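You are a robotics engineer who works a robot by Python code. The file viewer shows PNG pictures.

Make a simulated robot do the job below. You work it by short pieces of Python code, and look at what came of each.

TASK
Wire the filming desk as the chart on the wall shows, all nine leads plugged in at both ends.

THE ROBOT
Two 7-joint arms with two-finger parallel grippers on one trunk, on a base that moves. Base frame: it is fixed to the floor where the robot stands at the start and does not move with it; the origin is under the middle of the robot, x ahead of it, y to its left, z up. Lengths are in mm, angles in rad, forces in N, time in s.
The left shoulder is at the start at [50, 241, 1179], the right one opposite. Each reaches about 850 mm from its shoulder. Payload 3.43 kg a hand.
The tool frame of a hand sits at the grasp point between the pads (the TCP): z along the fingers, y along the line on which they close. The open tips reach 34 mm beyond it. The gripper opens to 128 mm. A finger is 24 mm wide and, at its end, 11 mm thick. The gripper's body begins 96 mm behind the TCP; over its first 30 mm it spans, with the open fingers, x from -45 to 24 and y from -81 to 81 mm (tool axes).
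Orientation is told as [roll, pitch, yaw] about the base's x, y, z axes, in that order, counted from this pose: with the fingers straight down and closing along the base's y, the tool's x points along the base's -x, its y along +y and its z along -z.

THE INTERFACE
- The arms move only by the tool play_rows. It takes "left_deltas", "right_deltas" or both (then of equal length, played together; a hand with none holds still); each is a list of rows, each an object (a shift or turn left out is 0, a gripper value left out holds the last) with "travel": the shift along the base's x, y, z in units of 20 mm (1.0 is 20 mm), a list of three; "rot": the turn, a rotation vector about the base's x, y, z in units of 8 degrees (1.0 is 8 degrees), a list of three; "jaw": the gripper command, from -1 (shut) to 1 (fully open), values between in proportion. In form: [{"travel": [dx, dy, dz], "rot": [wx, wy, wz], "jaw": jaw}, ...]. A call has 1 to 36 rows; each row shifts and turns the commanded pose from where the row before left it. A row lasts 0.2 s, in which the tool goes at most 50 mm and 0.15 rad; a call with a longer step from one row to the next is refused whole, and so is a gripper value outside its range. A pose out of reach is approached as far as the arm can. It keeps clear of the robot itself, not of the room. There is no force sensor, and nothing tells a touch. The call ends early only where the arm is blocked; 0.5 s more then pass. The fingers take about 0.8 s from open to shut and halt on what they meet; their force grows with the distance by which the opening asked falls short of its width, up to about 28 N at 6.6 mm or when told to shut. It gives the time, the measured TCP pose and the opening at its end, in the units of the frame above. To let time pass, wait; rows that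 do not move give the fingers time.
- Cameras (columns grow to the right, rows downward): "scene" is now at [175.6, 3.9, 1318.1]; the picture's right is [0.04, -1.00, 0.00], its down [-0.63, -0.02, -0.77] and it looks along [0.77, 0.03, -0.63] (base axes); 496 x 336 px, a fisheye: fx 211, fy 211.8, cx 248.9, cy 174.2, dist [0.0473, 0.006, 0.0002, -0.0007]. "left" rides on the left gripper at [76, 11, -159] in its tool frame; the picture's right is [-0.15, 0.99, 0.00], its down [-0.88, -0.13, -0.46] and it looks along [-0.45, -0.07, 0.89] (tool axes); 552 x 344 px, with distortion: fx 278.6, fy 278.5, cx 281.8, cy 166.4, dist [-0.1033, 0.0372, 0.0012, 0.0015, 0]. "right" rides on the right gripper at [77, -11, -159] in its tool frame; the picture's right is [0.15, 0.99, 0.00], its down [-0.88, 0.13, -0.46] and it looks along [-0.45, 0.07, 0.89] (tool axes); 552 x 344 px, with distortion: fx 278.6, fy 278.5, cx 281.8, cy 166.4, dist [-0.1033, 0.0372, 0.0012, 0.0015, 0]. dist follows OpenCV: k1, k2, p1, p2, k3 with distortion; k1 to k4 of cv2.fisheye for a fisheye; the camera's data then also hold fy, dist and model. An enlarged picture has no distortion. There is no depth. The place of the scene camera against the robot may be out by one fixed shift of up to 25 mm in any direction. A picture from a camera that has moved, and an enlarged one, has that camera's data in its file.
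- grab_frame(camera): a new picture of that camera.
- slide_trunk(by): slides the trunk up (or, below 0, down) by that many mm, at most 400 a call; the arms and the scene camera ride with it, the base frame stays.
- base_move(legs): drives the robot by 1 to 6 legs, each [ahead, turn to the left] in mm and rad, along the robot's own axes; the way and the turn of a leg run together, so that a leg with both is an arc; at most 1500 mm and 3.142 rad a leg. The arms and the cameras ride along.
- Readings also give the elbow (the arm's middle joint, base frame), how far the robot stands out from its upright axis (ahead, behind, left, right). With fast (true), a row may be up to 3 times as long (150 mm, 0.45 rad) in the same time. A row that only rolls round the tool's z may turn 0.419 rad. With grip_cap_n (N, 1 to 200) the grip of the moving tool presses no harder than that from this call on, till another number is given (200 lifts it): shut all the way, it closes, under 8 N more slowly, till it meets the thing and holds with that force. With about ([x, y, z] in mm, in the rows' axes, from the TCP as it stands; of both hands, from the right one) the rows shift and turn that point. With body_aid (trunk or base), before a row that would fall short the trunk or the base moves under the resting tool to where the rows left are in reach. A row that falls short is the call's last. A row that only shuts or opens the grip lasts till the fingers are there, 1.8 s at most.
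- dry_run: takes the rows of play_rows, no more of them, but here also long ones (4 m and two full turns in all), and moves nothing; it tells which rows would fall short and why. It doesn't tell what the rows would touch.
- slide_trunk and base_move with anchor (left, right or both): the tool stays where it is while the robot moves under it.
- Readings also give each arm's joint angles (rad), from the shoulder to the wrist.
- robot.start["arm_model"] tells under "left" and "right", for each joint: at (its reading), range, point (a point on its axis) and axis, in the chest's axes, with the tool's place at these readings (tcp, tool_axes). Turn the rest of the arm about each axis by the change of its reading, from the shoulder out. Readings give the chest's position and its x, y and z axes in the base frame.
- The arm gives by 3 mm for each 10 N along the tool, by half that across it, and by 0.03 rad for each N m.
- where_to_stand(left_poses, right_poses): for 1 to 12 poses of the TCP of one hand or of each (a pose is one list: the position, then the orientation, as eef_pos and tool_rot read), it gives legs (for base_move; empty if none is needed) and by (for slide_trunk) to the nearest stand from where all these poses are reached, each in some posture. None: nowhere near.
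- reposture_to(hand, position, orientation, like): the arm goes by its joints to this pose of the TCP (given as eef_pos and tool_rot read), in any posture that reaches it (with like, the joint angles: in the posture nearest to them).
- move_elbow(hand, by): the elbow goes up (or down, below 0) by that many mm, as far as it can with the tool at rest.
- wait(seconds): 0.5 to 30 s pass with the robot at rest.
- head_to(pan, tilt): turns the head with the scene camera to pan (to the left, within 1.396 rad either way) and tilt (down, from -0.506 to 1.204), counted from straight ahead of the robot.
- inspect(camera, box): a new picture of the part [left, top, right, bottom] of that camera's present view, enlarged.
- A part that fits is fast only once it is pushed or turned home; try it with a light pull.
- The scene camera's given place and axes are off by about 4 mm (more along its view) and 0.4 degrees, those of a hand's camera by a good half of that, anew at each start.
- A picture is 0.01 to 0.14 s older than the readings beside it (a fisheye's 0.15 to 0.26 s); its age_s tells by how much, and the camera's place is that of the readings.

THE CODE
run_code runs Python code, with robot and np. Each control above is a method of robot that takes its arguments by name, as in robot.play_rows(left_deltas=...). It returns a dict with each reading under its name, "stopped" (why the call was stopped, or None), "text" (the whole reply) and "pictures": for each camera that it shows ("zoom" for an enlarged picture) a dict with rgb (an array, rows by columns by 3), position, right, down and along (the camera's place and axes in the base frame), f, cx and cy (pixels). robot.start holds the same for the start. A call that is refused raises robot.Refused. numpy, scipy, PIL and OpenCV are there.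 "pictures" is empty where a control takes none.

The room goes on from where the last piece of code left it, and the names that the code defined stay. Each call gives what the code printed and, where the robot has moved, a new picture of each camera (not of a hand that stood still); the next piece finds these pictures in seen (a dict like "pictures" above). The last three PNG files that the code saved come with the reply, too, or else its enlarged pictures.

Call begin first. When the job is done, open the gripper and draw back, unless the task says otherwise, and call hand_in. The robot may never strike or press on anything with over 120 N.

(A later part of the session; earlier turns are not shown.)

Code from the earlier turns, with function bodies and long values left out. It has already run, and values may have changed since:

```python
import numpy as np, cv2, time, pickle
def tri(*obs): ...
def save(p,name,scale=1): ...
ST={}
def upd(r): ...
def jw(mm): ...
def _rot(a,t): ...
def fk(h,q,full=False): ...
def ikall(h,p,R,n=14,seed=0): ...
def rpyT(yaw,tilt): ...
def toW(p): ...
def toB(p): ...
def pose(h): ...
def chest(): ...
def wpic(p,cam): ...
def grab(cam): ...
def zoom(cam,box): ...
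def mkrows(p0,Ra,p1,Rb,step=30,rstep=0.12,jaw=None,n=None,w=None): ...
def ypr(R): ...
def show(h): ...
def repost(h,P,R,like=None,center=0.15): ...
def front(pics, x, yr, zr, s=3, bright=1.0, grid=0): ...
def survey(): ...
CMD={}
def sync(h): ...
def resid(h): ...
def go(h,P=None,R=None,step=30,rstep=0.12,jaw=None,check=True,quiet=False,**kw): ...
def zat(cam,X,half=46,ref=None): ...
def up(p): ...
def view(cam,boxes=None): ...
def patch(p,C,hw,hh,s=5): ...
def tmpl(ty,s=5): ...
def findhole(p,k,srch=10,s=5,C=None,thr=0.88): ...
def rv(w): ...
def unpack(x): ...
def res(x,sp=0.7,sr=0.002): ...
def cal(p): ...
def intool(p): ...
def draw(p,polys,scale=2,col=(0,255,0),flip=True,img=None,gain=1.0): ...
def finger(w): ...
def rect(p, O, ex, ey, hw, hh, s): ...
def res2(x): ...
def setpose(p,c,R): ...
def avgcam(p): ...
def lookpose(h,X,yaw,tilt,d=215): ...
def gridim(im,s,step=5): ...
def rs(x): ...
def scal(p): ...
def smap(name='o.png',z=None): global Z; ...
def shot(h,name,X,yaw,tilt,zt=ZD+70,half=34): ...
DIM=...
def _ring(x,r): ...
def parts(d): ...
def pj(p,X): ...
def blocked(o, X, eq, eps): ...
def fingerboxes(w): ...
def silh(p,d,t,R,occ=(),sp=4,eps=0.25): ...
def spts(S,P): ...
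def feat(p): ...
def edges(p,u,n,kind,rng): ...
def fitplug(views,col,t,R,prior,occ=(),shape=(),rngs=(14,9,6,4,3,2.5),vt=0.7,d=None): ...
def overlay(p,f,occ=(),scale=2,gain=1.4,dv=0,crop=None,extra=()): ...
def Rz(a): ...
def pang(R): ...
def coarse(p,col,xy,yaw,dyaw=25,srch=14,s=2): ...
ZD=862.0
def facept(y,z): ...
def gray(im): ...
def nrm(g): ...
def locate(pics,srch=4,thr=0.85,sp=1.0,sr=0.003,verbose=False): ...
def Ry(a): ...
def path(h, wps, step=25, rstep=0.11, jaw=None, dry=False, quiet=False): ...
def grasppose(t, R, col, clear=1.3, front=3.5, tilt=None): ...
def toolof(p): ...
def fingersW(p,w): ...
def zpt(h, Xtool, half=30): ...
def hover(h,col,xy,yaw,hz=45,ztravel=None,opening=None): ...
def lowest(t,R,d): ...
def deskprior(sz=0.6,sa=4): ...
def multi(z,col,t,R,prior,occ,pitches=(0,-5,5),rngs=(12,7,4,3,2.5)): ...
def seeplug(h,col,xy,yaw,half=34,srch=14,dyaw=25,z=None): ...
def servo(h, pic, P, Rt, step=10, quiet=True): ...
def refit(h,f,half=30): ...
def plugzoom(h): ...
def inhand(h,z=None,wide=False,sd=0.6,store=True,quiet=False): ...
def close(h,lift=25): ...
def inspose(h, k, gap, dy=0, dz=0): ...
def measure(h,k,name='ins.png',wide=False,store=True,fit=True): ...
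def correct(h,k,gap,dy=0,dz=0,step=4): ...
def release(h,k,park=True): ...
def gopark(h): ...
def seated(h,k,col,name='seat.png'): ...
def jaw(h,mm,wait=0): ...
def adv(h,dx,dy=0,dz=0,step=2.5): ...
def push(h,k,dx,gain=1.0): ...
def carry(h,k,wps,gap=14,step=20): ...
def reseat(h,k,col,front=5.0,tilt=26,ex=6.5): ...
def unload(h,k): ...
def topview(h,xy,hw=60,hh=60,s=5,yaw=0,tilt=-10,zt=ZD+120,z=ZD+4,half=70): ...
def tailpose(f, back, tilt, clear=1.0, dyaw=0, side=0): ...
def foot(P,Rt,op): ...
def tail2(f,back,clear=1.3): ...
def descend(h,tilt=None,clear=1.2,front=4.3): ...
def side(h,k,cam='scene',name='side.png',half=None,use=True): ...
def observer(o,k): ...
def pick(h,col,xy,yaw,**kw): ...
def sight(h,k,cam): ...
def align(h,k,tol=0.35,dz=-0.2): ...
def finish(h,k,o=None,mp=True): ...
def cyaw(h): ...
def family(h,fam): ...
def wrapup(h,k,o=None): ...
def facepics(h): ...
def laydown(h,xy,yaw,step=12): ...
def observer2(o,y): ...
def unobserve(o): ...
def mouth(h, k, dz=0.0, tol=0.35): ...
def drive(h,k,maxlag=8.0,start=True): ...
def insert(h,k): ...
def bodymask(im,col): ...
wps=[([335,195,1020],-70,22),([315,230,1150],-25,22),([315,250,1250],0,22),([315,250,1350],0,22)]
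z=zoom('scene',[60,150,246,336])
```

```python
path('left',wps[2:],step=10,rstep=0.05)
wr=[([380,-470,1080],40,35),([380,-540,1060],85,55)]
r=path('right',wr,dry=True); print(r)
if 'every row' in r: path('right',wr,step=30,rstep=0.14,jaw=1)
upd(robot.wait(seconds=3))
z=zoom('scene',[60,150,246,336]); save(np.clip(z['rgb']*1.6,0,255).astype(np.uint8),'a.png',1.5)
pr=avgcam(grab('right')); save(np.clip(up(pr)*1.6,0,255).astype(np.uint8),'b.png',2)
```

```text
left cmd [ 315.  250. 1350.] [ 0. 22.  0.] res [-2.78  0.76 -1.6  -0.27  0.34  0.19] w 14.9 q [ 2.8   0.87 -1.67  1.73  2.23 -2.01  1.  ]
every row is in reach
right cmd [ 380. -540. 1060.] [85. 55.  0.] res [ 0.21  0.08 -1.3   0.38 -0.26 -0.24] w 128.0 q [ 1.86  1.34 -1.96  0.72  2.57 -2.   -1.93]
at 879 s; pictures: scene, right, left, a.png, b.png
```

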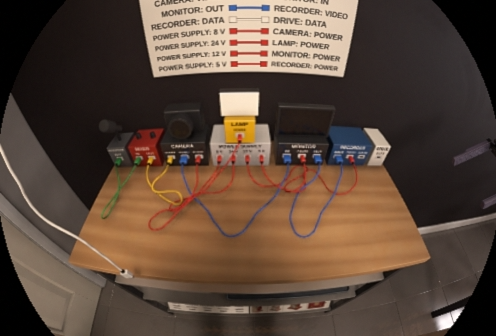

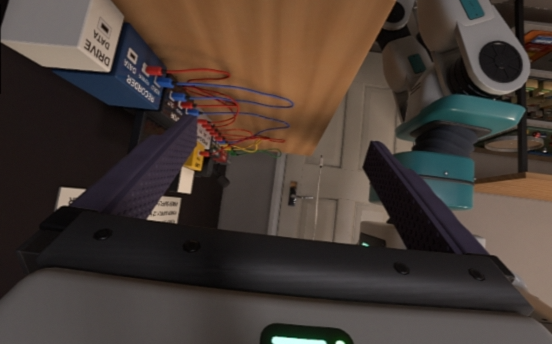

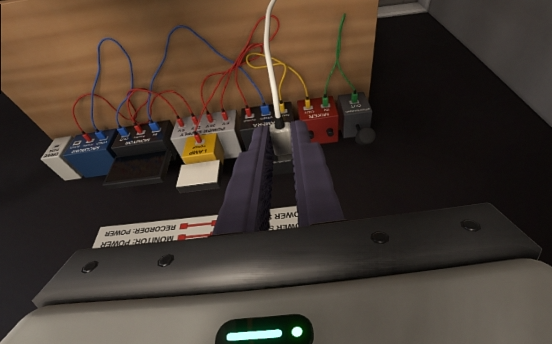

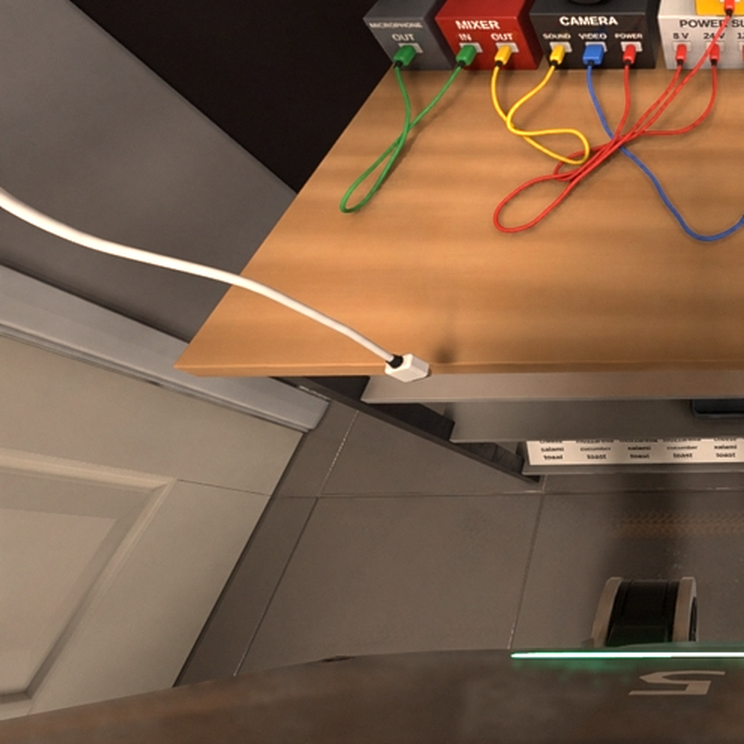

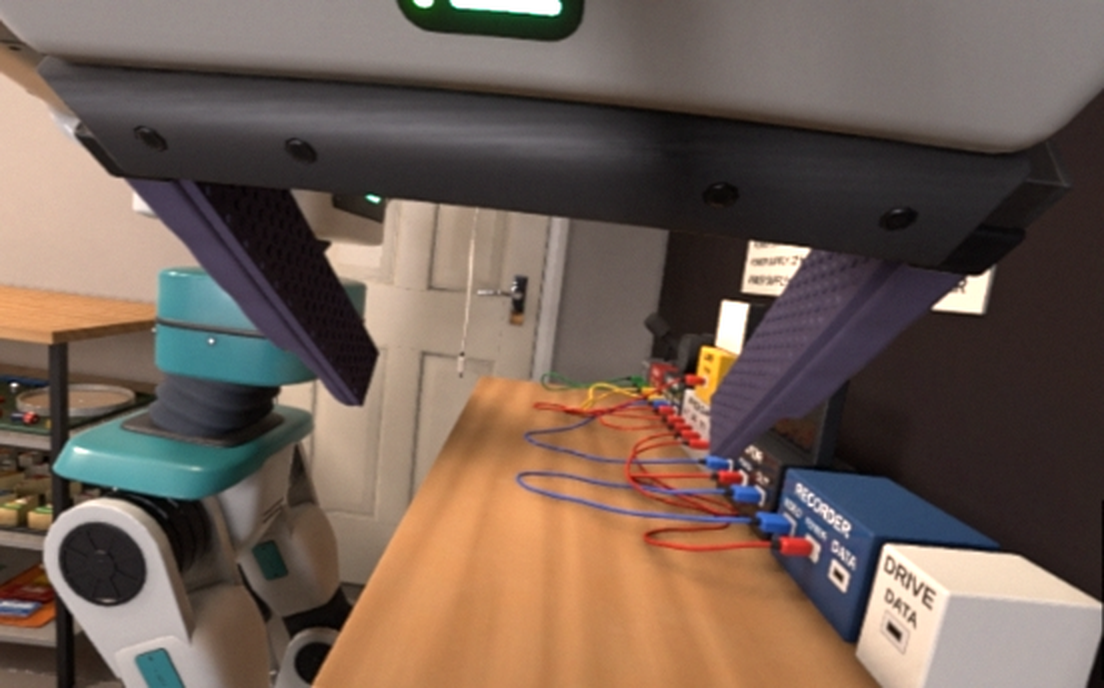

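```python
print(tri((pr,[551-230.5,343-188]),(z,[428/1.5,373/1.5])))
wc=[([400,220,1365],-15,40),([460,100,1350],-35,62),([460,-50,1340],-60,72),([420,-300,1335],-65,75)]
print(path('left',wc,dry=True,step=40,rstep=0.2))
```

```text
(array([273.5 , 235.24, 896.77]), array([4.24, 4.24]))
every row is in reach
at 879 s; pictures: scene
```

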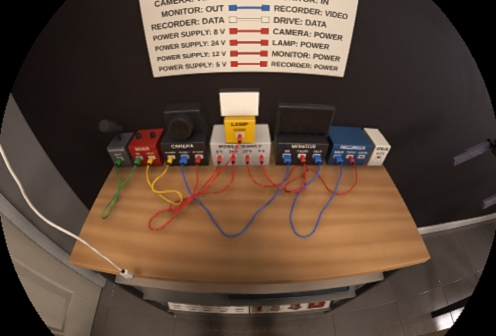

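```python
wc=[([380,230,1380],-15,40),([430,100,1390],-35,62),([430,-50,1385],-60,75),([420,-310,1385],-65,78)]
r=path('left',wc,dry=True,step=40,rstep=0.2); print(r)
if 'every row' in r:
    path('left',wc,step=12,rstep=0.05)
    upd(robot.wait(seconds=6))
    z=scal(grab('scene')); pr=avgcam(grab('right')); save(np.clip(up(pr)*1.4,0,255).astype(np.uint8),'b.png',2); save(z['rgb'],'a.png',2)
```

```text
every row is in reach
left cmd [ 420. -310. 1385.] [-65.  78.   0.] res [-0.91 -0.26 -2.9   0.02  0.64  0.04] w 14.9 q [ 2.26 -0.09 -1.5   1.33  1.44 -0.52  0.82]
at 897 s; pictures: scene, left, b.png, a.png
```

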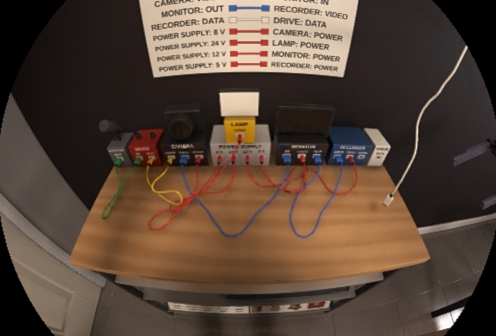

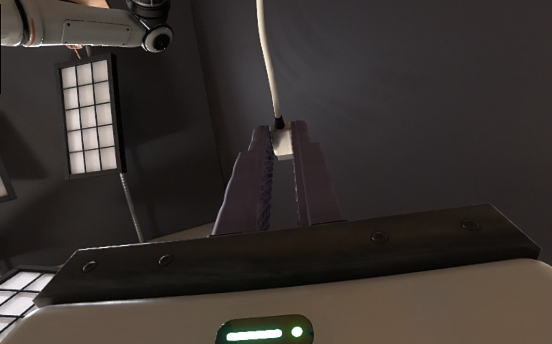

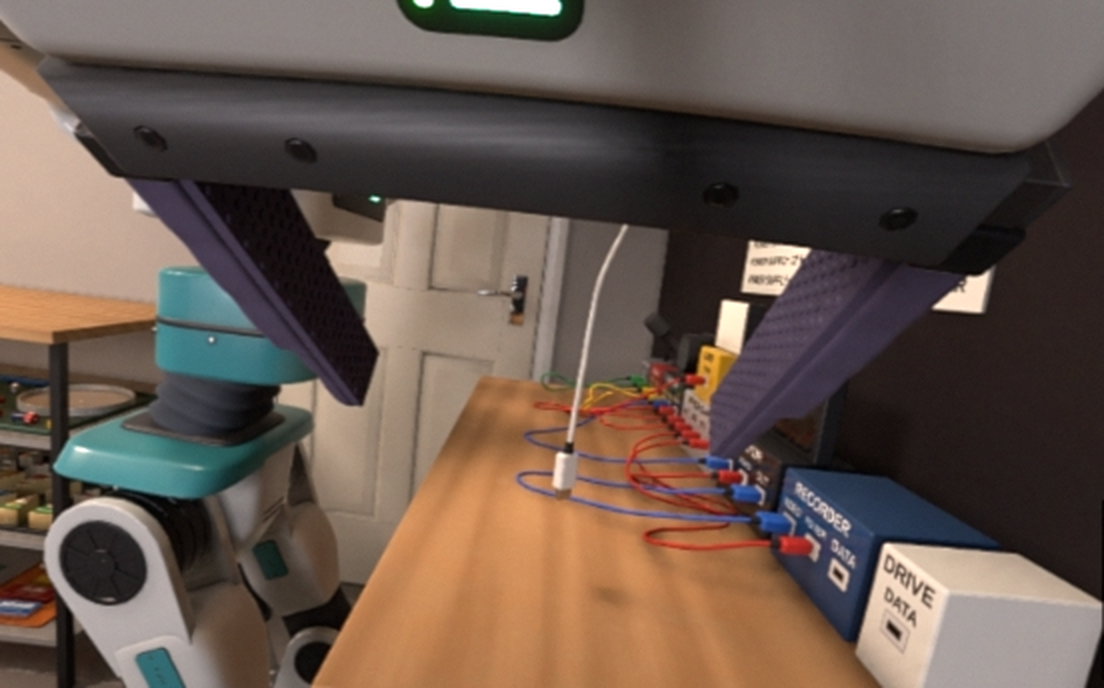

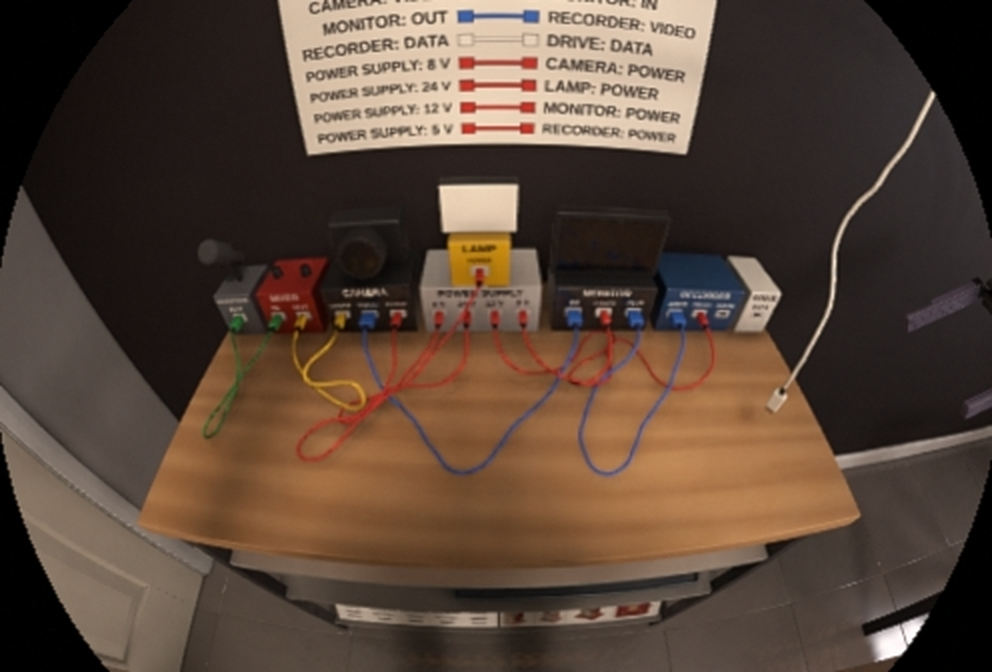

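```python
print(tri((pr,[551-281,343-250]),(z,[385,206])))
wl=[([435,-325,1345],-65,76),([435,-290,1300],-67,74),([430,-220,1230],-72,66),([420,-140,1150],-80,52)]
for tail in ([([385,-80,1050],-90,32),([355,-105,960],-90,22),([352,-115,900],-90,22)],[([385,-60,1050],-100,32),([360,-70,960],-110,22),([360,-80,900],-110,22)]):
    print(path('left',wl+tail,dry=True,step=40,rstep=0.2))
r=path('left',wl,dry=True,step=40,rstep=0.2)
if 'every row' in r:
    path('left',wl[:3],step=8,rstep=0.05)
    pr=avgcam(grab('right')); save(np.clip(up(pr)*1.4,0,255).astype(np.uint8),'b.png',2); smap()
```

```text
(array([ 415.78, -327.67,  923.97]), array([0.72, 0.72]))
every row is in reach
every row is in reach
left cmd [ 430. -220. 1230.] [-72.  66.  -0.] res [-2.24 -0.54 -3.3  -0.06  0.18 -0.14] w 14.9 q [ 2.09  0.2  -1.66  1.72  1.55 -0.43  0.59]
at 903 s; pictures: scene, left, b.png, o.png
```

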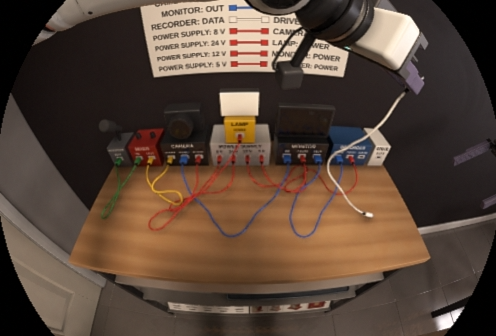

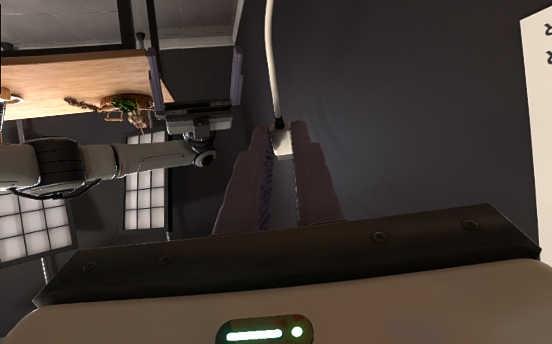

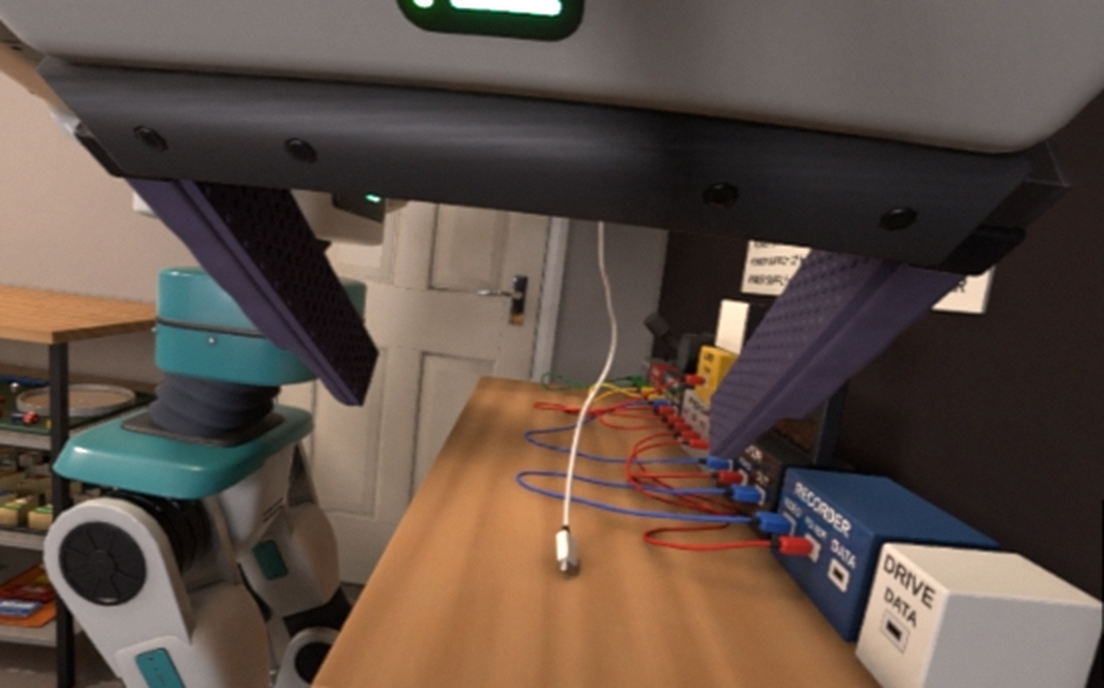

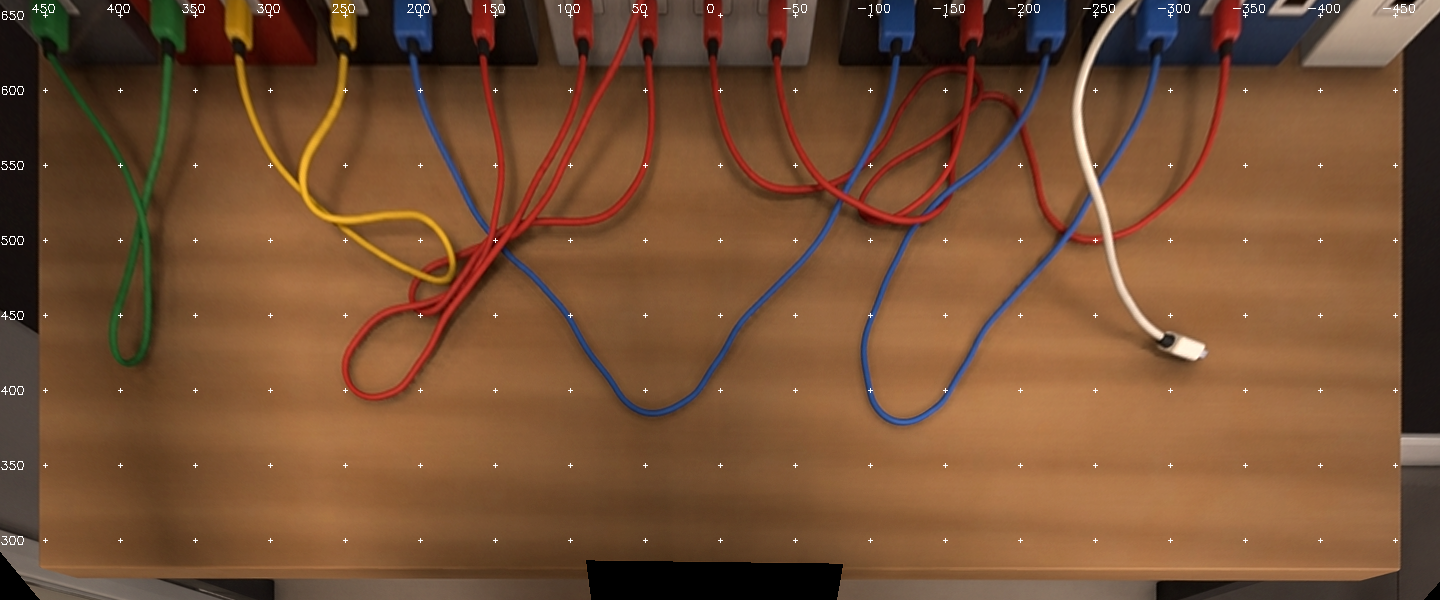

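```python
path('left',[([420,-140,1150],-80,52),([400,-70,1060],-95,34),([375,-60,980],-110,22)],step=8,rstep=0.05)
pr=avgcam(grab('right')); save(np.clip(up(pr)*1.4,0,255).astype(np.uint8),'b.png',2); smap()
```

```text
left cmd [375. -60. 980.] [-110.   22.    0.] res [-2.94  0.34 -2.6   0.34 -0.07  0.09] w 14.9 q [ 1.78  0.31 -1.74  1.79  1.93 -1.1  -0.52]
at 912 s; pictures: scene, left, b.png, o.png
```

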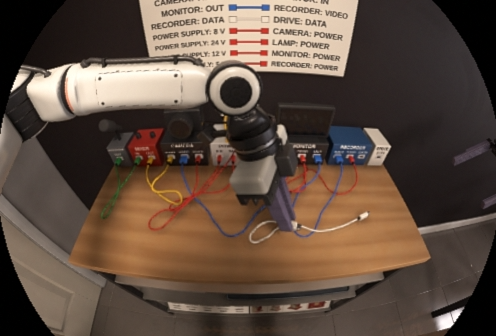

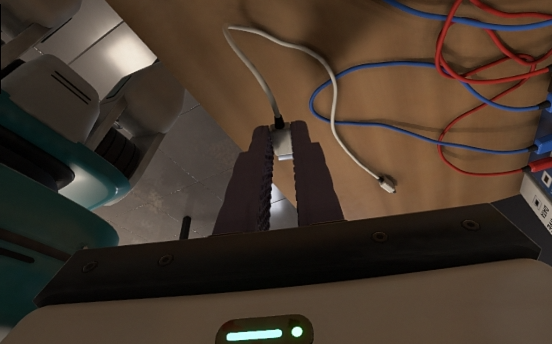

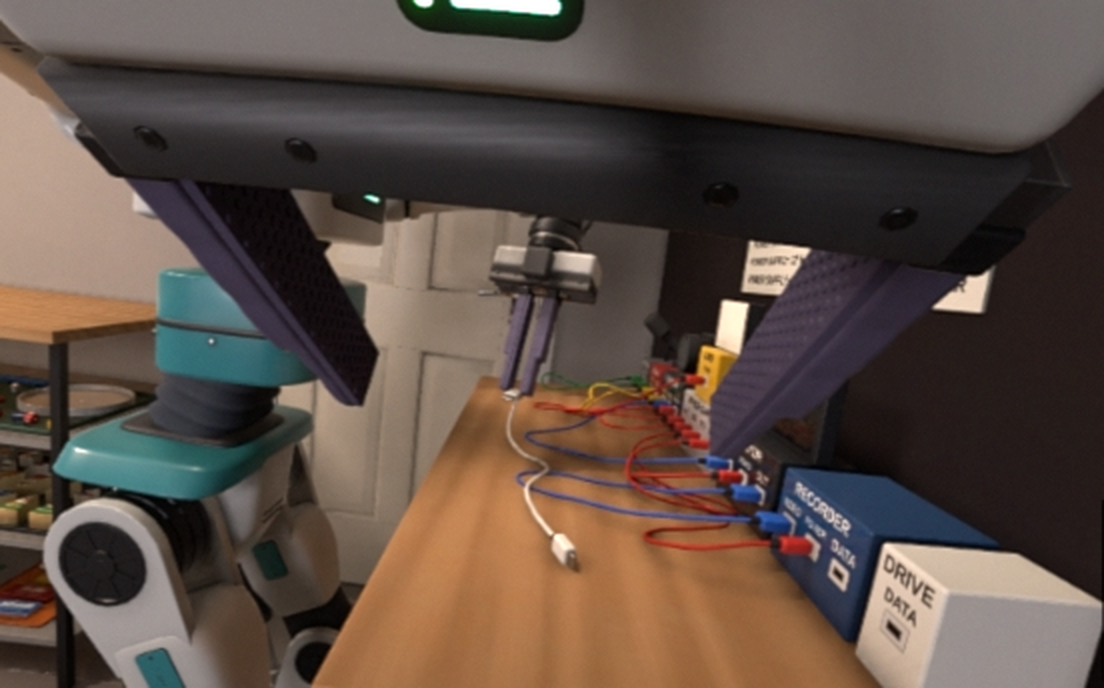

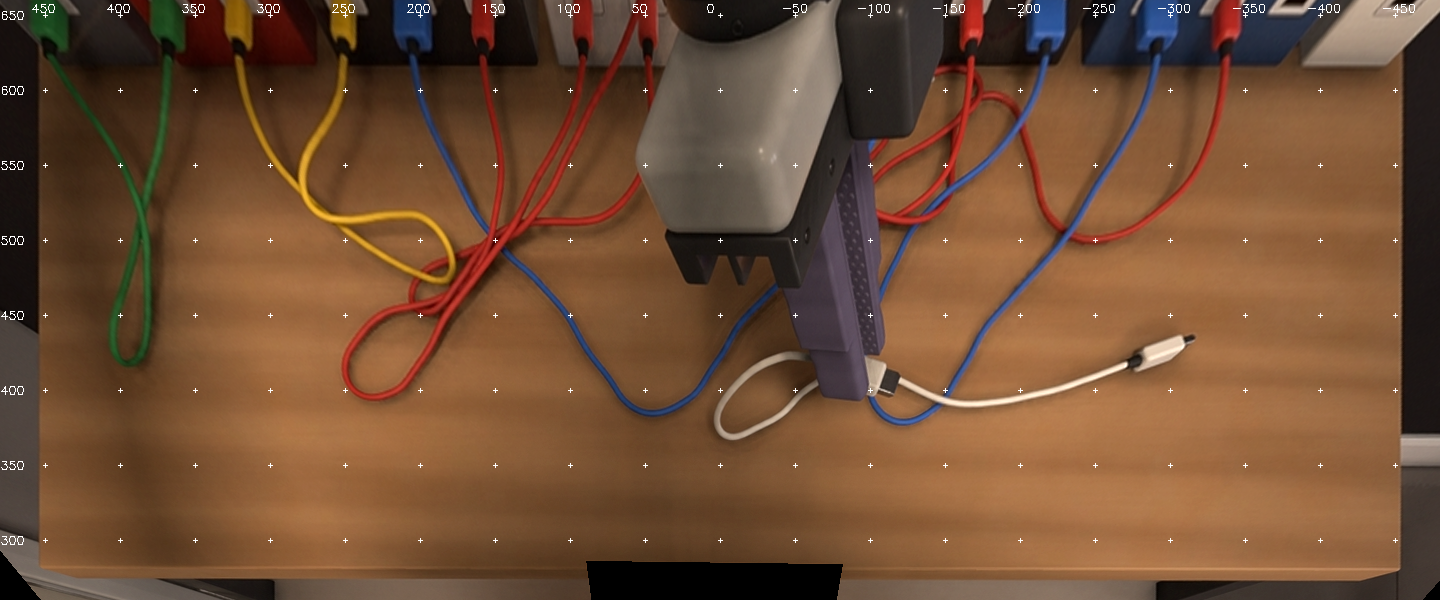

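```python
wl=[([355,-100,960],-100,22),([345,-160,940],-88,22)]
r=path('left',wl+[([345,-160,900],-88,22),([345,-160,1010],-88,22)],dry=True); print(r)
if 'every row' in r:
    path('left',wl,step=8,rstep=0.05)
    smap()
    p=avgcam(grab('left')); save(np.clip(up(p)*1.4,0,255).astype(np.uint8),'b.png',2)
```

```text
every row is in reach
left cmd [ 345. -160.  940.] [-88.  22.   0.] res [-2.61  0.98 -2.3   0.22  0.17  0.28] w 14.9 q [ 1.81 -0.02 -1.86  1.74  1.7  -0.87  0.2 ]
at 916 s; pictures: scene, left, o.png, b.png
```

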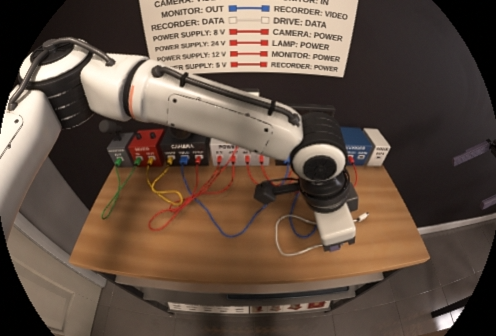

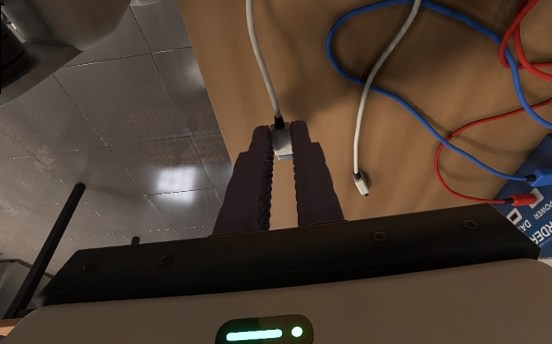

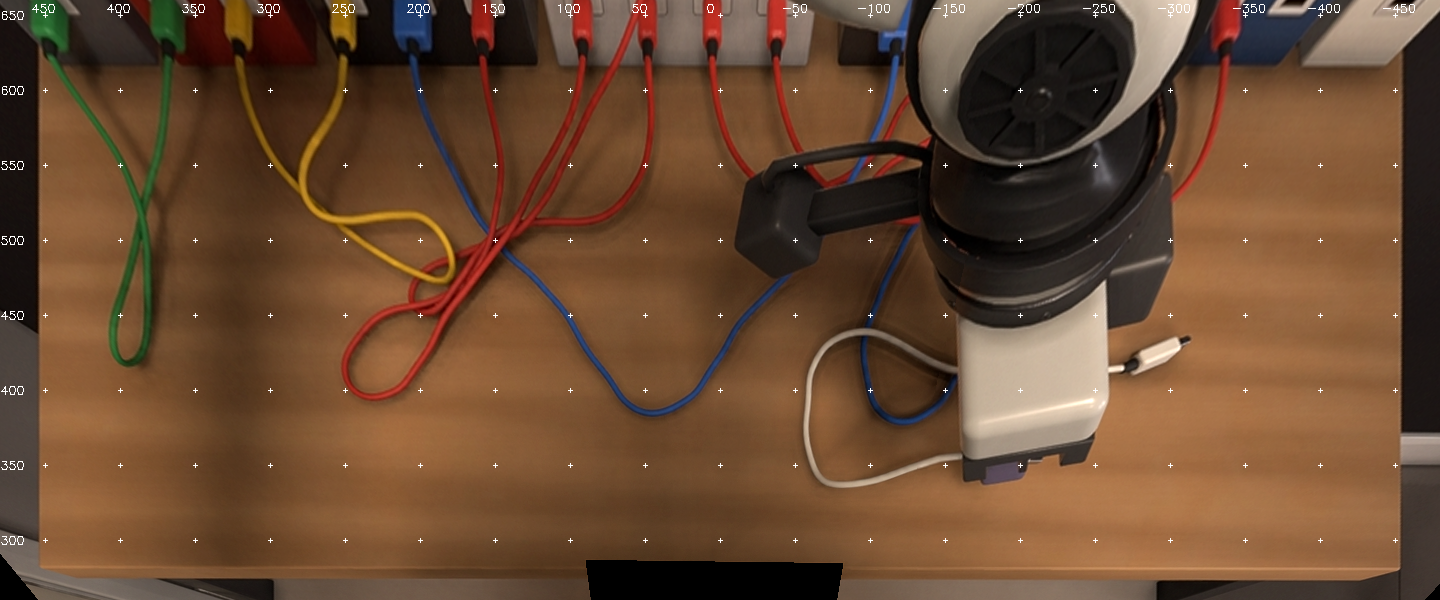

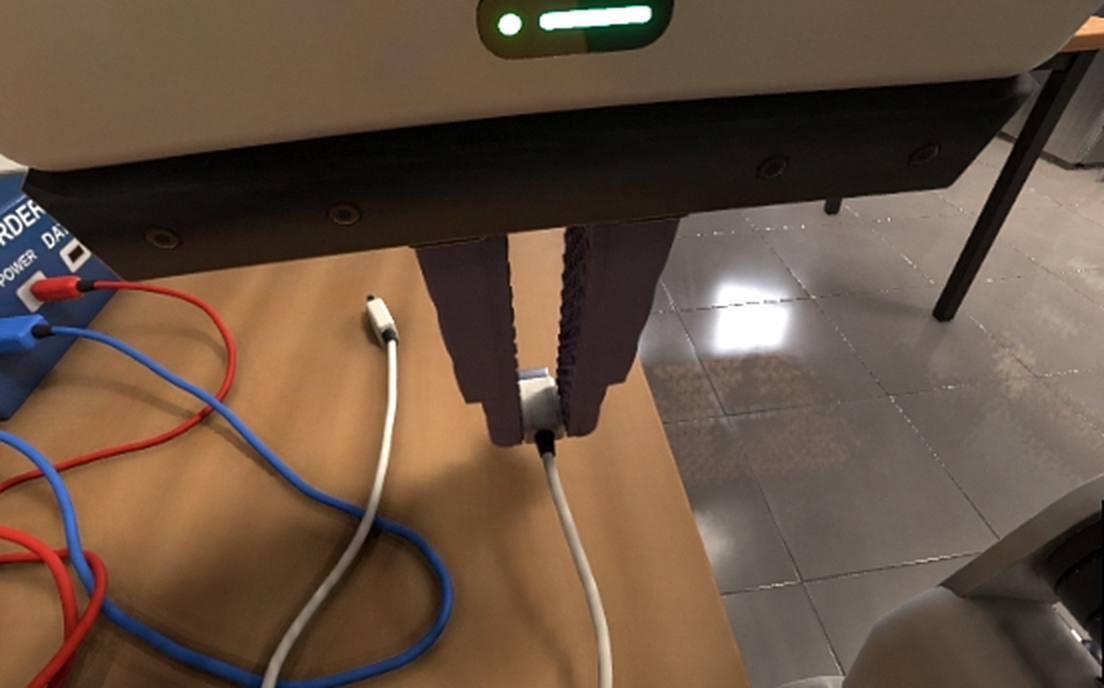

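```python
laydown('left',(355,-185),-88)
path('left',[([380,60,1060],-50,25)],step=35,rstep=0.14); gopark('left')
smap()
```

```text
in hand [-14.63   0.25  41.09] [0.11 0.17 0.34] slip [ 0.9   0.21 -0.25] inl 0.84 med 0.32 w 14.9
left cmd [ 380.   60. 1060.] [-50.  25.  -0.] res [-3.3  -0.09 -3.7  -0.1   0.05  0.11] w 23.7 q [ 2.18  0.72 -1.85  2.27  1.73 -1.04  0.68]
at 926 s; pictures: scene, left, b.png, o.png
```

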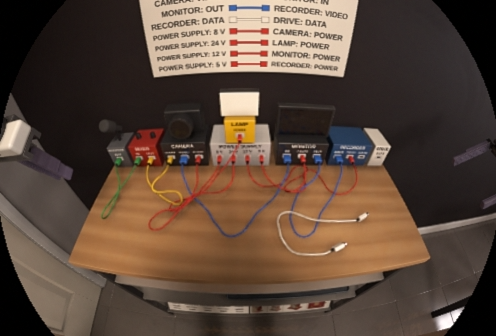

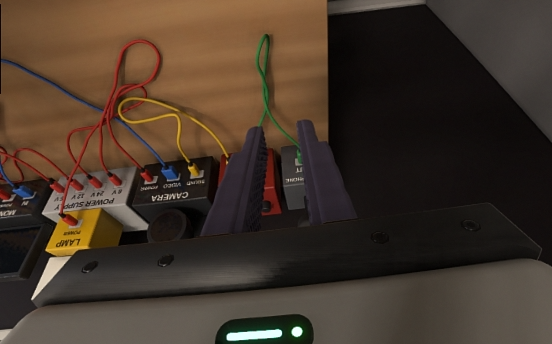

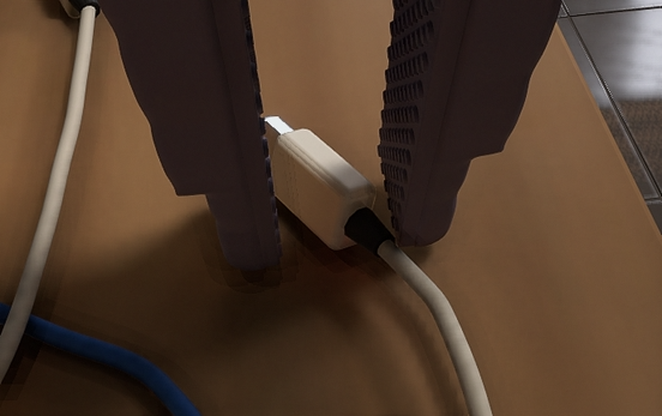

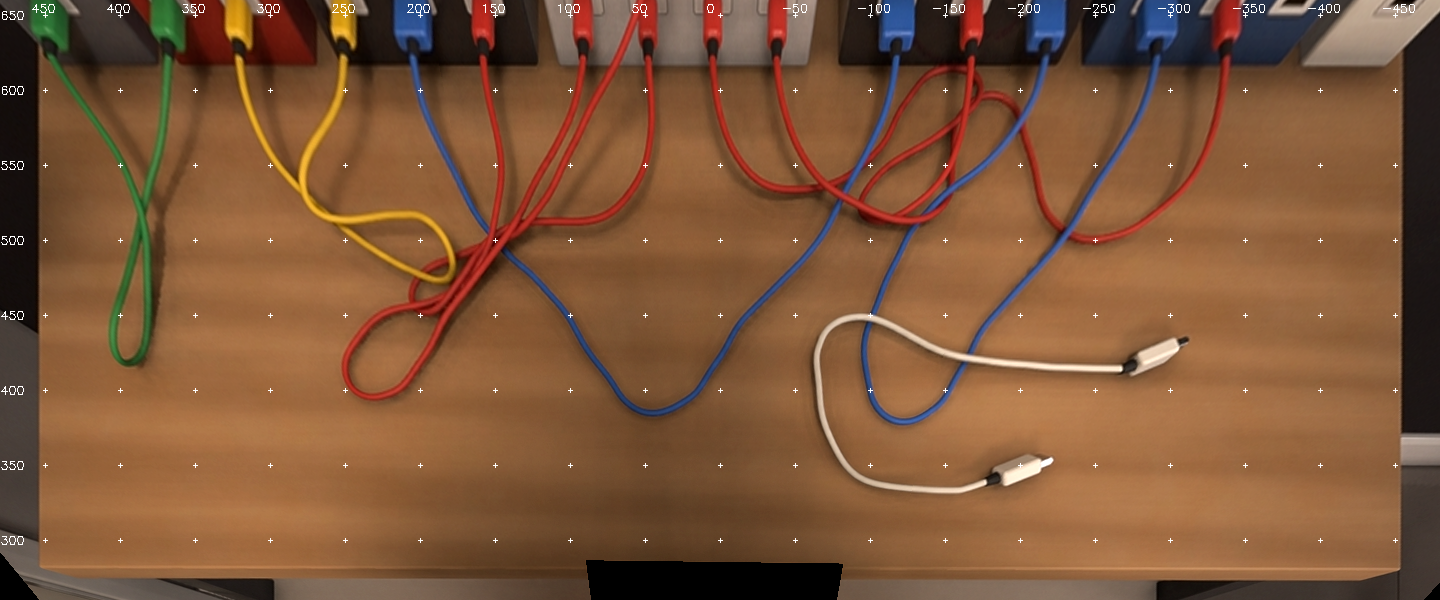

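```python
wr=[([390,-440,1000],88,42)]
print(path('right',wr,dry=True)); path('right',wr,step=30)
ref=avgcam(grab('right'))
ims=[]
for X in ([430,-305,870],[350,-210,870]):
    z=avgcam(zat('right',np.array(X,float),20,ref)); ims.append(cv2.resize(np.clip(up(z)*1.5,0,255).astype(np.uint8),(760,480)))
save(np.hstack(ims),'a.png',1); save(np.clip(up(ref)*1.4,0,255).astype(np.uint8),'b.png',2)
```

```text
every row is in reach
right cmd [ 390. -440. 1000.] [88. 42.  0.] res [ 0.1   0.44 -2.3   0.11 -0.    0.07] w 128.0 q [ 1.87  1.5  -1.91  1.41  2.33 -1.58 -1.65]
at 927 s; pictures: scene, right, a.png, b.png
```

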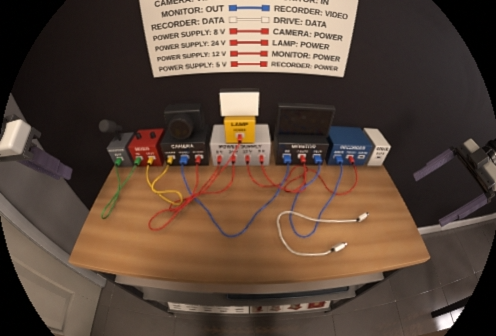

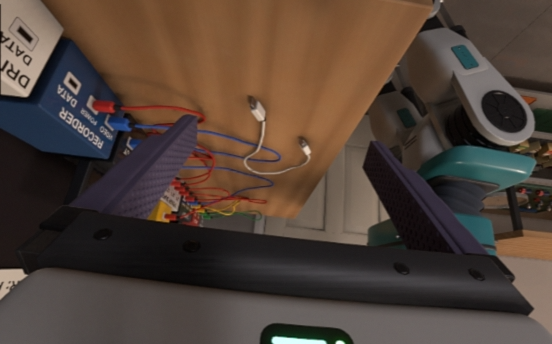

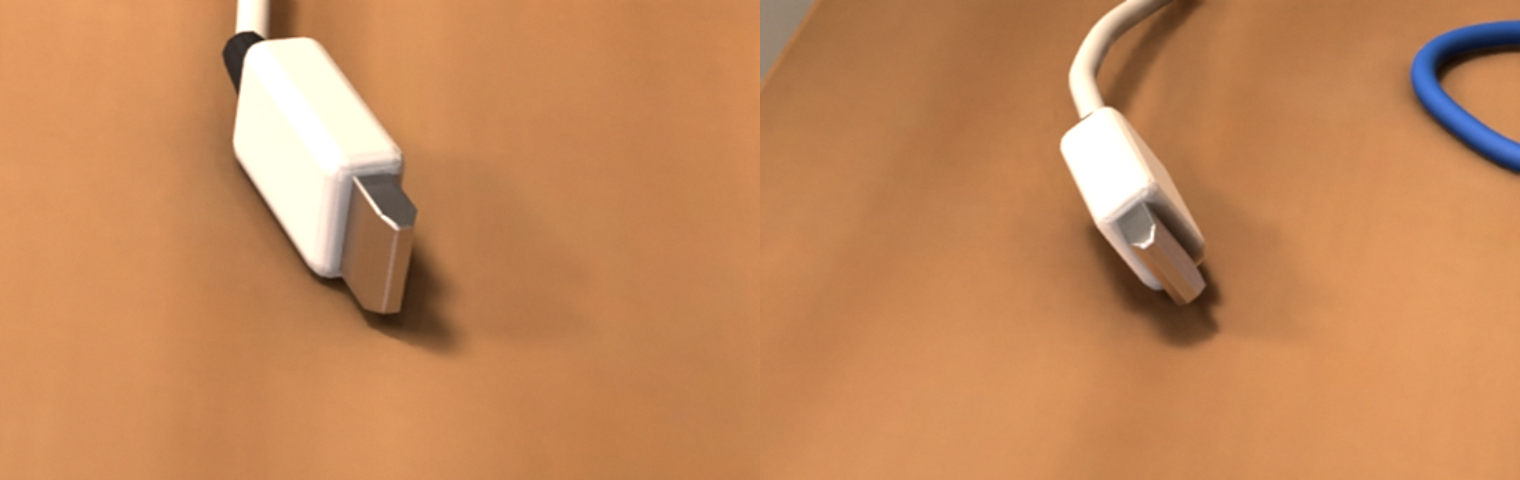

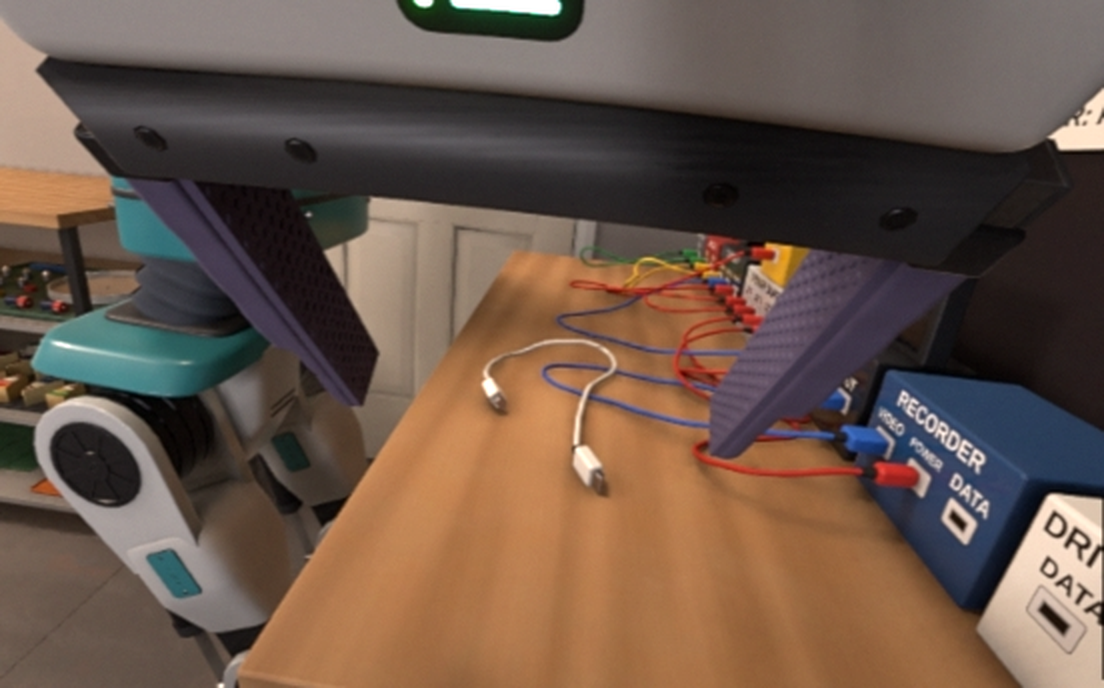

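```python
def Rx(a):
    a=np.radians(a); return np.array([[1,0,0],[0,np.cos(a),-np.sin(a)],[0,np.sin(a),np.cos(a)]])
def edgefit(h,xy,yaw,rolls=(60,90,120),half=34,name='hover.png'):
    tp,tR=pose(h); z=avgcam(zpt(h,(np.r_[xy,ZD+8]-tp)@tR,half)); occ=fingersW(z,ST[h+'_gripper_width']); d=DIM['white']; best=None
    def pr(t,R,d):
        c=t-R[:,0]*13.5; hz=2.6+abs(R[2,1])*5.4+abs(R[2,2])*2.4
        return np.array([(c[2]-ZD-hz)/0.6,R[2,0]/0.08])
    for ro in rolls:
      for da in(-4,0,4):
        for ds in(-3,0,3):
            R=Rz(yaw)@Rx(ro); hz=2.6+abs(R[2,1])*5.4+abs(R[2,2])*2.4
            t=np.r_[xy,ZD+hz]+Rz(yaw)@[13.5+da,ds,0]
            try: g=fitplug([z],'white',t,R,pr,occ,rngs=(14,9,6,4,3,2.5))
            except Exception as e: continue
            if best is None or g['inl']>best['inl']: best=g
    best['pic']=z; best['occ']=occ; R=best['R']; best['c']=best['t']-R[:,0]*13.5; best['yaw']=np.degrees(np.arctan2(R[1,0],R[0,0])); best['roll']=np.degrees(np.arctan2(R[2,1],R[2,2]))
    print('centre',best['c'],'yaw',round(best['yaw'],1),'roll',round(best['roll'],1),'inl',round(best['inl'],2))
    save(overlay(z,best,occ,scale=1.5,gain=1.1),name); return best
wr=[([380,-380,1040],20,25),([360,-260,1010],-40,10),([338,-198,960],-72,0)]
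r=path('right',wr+[([338,-198,905],-72,0)],dry=True); print(r)
if 'every row' in r:
    path('right',wr,step=30,rstep=0.14,jaw=jw(45))
    f=edgefit('right',(345,-198),-72)
```

```text
every row is in reach
right cmd [ 338. -198.  960.] [-72.  -0.   0.] res [ 1.14 -1.39 -2.2   0.02  0.13  0.05] w 44.7 q [ 1.84  0.94 -1.8   2.27  1.69 -1.46  2.55]
centre [ 347.01 -197.19  870.75] yaw -68.2 roll 131.6 inl 0.81
at 932 s; pictures: scene, right, hover.png
```

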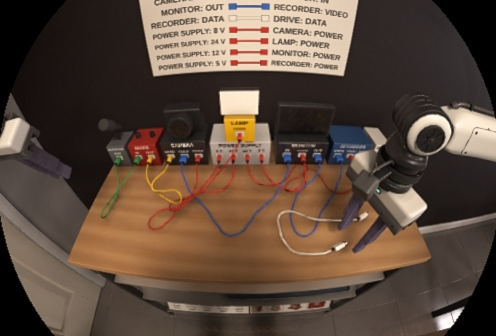

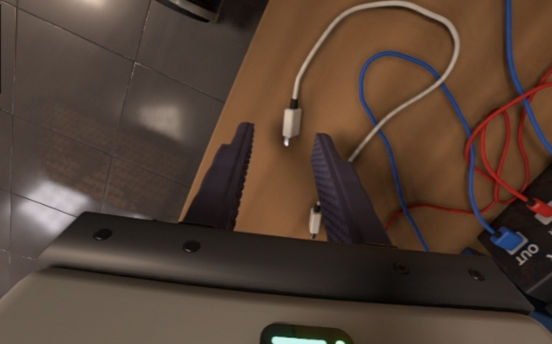

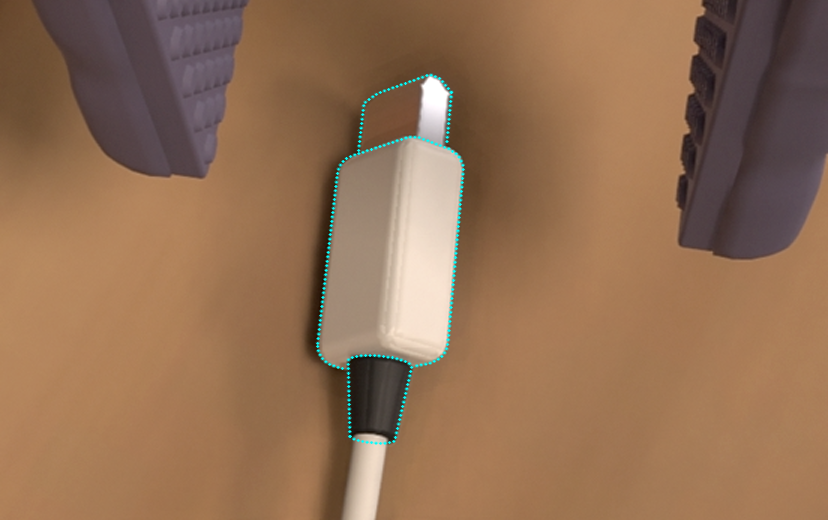

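```python
path('right',[([415,-288,960],-64,0)],step=25,jaw=jw(45))
f=edgefit('right',(423,-291),-64,rolls=(80,90,100))
def tipover(h,f,sgn,op=45,hb=11.5,back=12,fwd=11):
    yaw=f['yaw']; Rt=rpyT(yaw,0); n=Rz(yaw)[:,1]*sgn; c=np.r_[f['c'][:2],0]
    P0=c+n*(op/2-back)+[0,0,ZD+hb+34]
    servo(h,f['pic'],P0+[0,0,18],Rt,step=12); servo(h,avgcam(grab(h)),P0,Rt,step=6)
    tp,tR=toolof(avgcam(grab(h))); print('start err',tp-P0)
    p0,Ra=CMD[h]; p0=p0+np.array([0,0,(P0-tp)[2]]); path(h,[(p0,Ra),(p0+n*(back+fwd),Ra)],step=2.5,quiet=True)
    save(up(zpt(h,[0,0,34],50)),'a.png',1.2)
    p0,Ra=CMD[h]; path(h,[(p0+[0,0,10],Ra),(p0+[0,0,50]-n*(op/2-1),Ra)],step=8,quiet=True)
```

```text
right cmd [ 415. -288.  960.] [-64.  -0.   0.] res [-2.29 -1.15 -2.5   0.26  0.13 -0.16] w 44.7 q [ 1.8   1.08 -1.8   1.97  1.66 -1.5   1.99]
centre [ 422.18 -287.26  870.3 ] yaw -67.4 roll 88.7 inl 0.85
at 934 s; pictures: scene, right, hover.png
```

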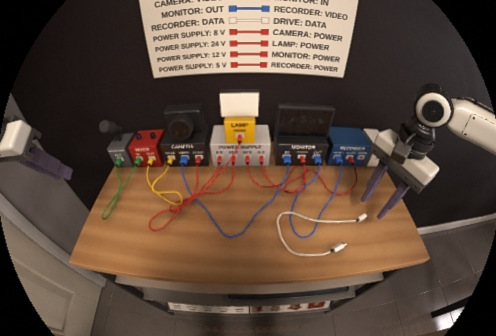

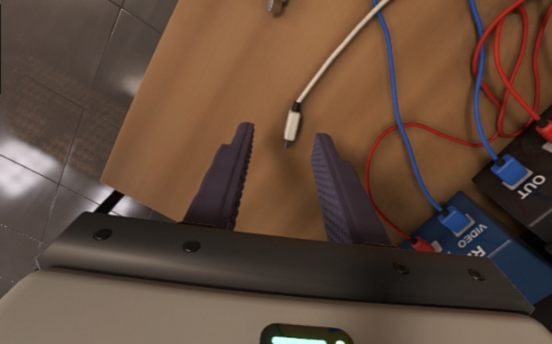

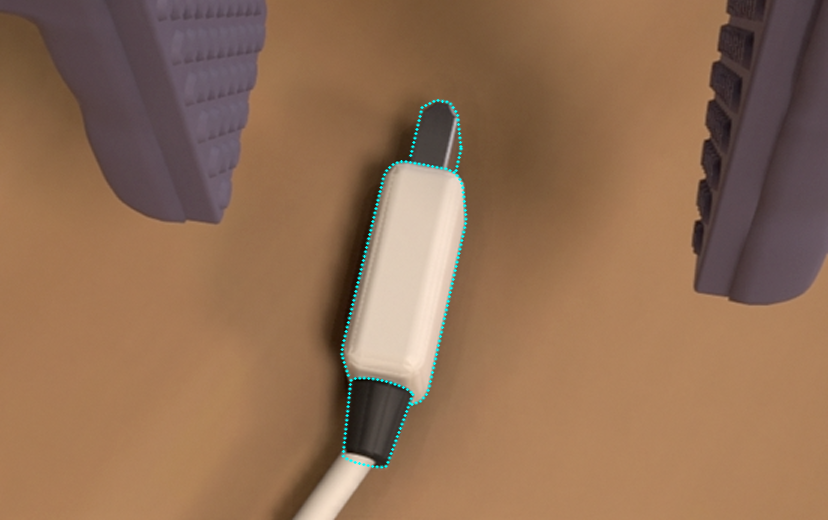

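```python
tipover('right',f,+1)
n=Rz(f['yaw'])[:2,1]
f2=edgefit('right',f['c'][:2]+n*12,f['yaw'],rolls=(0,45,90))
```

```text
start err [-1.56  1.65  0.45]
centre [ 436.59 -280.16  870.27] yaw -67.0 roll 88.8 inl 0.85
at 941 s; pictures: scene, right, a.png, hover.png
```

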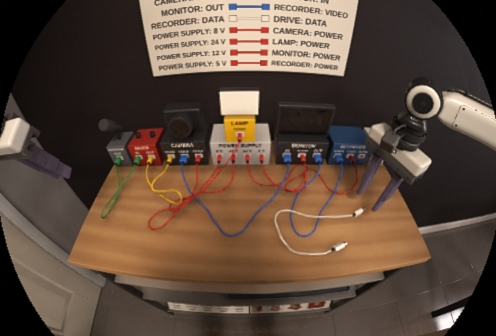

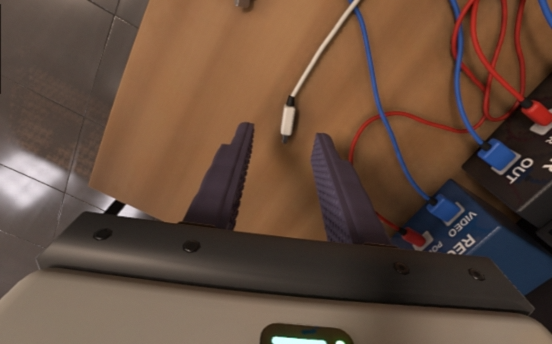

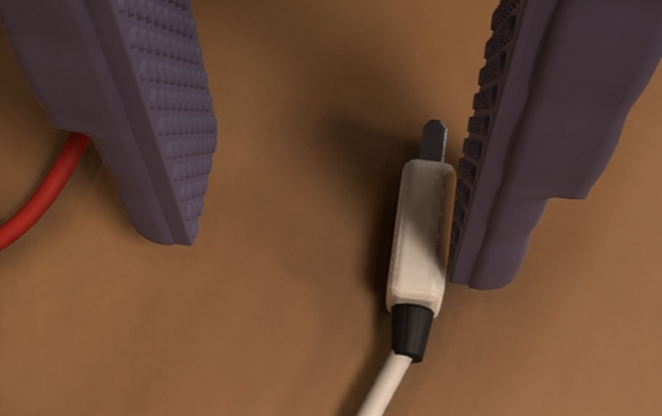

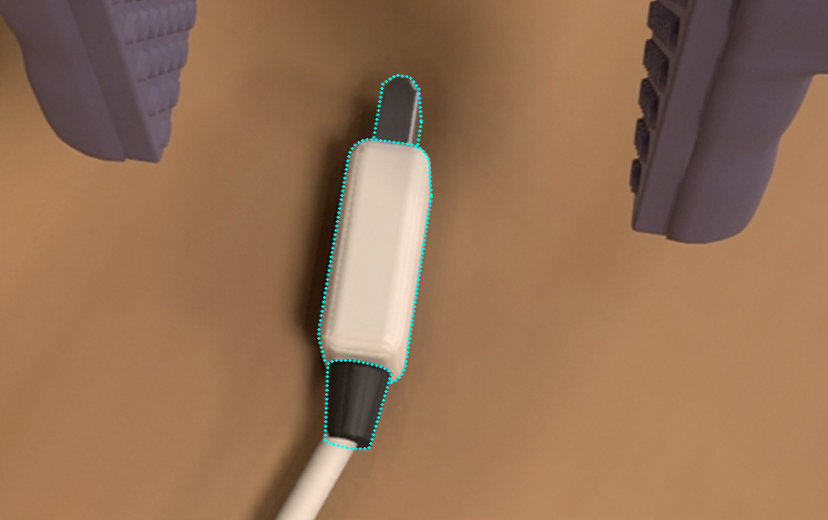

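```python
def tip2(h,f,sgn,op=45,hb=7.5):
    yaw=f['yaw']; Rt=rpyT(yaw,0); n=Rz(yaw)[:,1]*sgn; c=np.r_[f['c'][:2],0]; Z_=np.array([0,0,1.])
    P0=c+n*(op/2-10)+[0,0,ZD+hb+34]
    servo(h,f['pic'],P0+[0,0,18],Rt,step=12); servo(h,avgcam(grab(h)),P0,Rt,step=6)
    p0,Ra=CMD[h]; path(h,[(p0+n*7,Ra)],step=2,quiet=True)
    tp,tR=toolof(avgcam(grab(h))); print('contact err',tp-P0-n*7); ims=[up(zpt(h,[0,0,34],40))]
    p0,Ra=CMD[h]; p0=p0+Z_*(P0-tp)[2]
    path(h,[(p0+n*3+Z_*4.5,Ra),(p0+n*6+Z_*7.5,Ra)],step=1.5,quiet=True); ims.append(up(zpt(h,[0,0,34],40)))
    path(h,[(p0+n*10+Z_*8.5,Ra),(p0+n*16+Z_*7.5,Ra)],step=2,quiet=True); ims.append(up(zpt(h,[0,0,34],40)))
    save(np.hstack([cv2.resize(i,(520,330)) for i in ims]),'a.png',1)
    p0,Ra=CMD[h]; path(h,[(p0+[0,0,10],Ra),(p0+[0,0,45]-n*(op/2-1),Ra)],step=8,quiet=True)
f=f2
tip2('right',f,+1)
n=Rz(f['yaw'])[:2,1]
f2=edgefit('right',f['c'][:2]+n*15,f['yaw'],rolls=(0,45,90))
```

```text
contact err [1.81 0.94 0.01]
centre [ 448.5  -273.98  867.75] yaw -80.6 roll -4.2 inl 0.83
at 950 s; pictures: scene, right, a.png, hover.png
```

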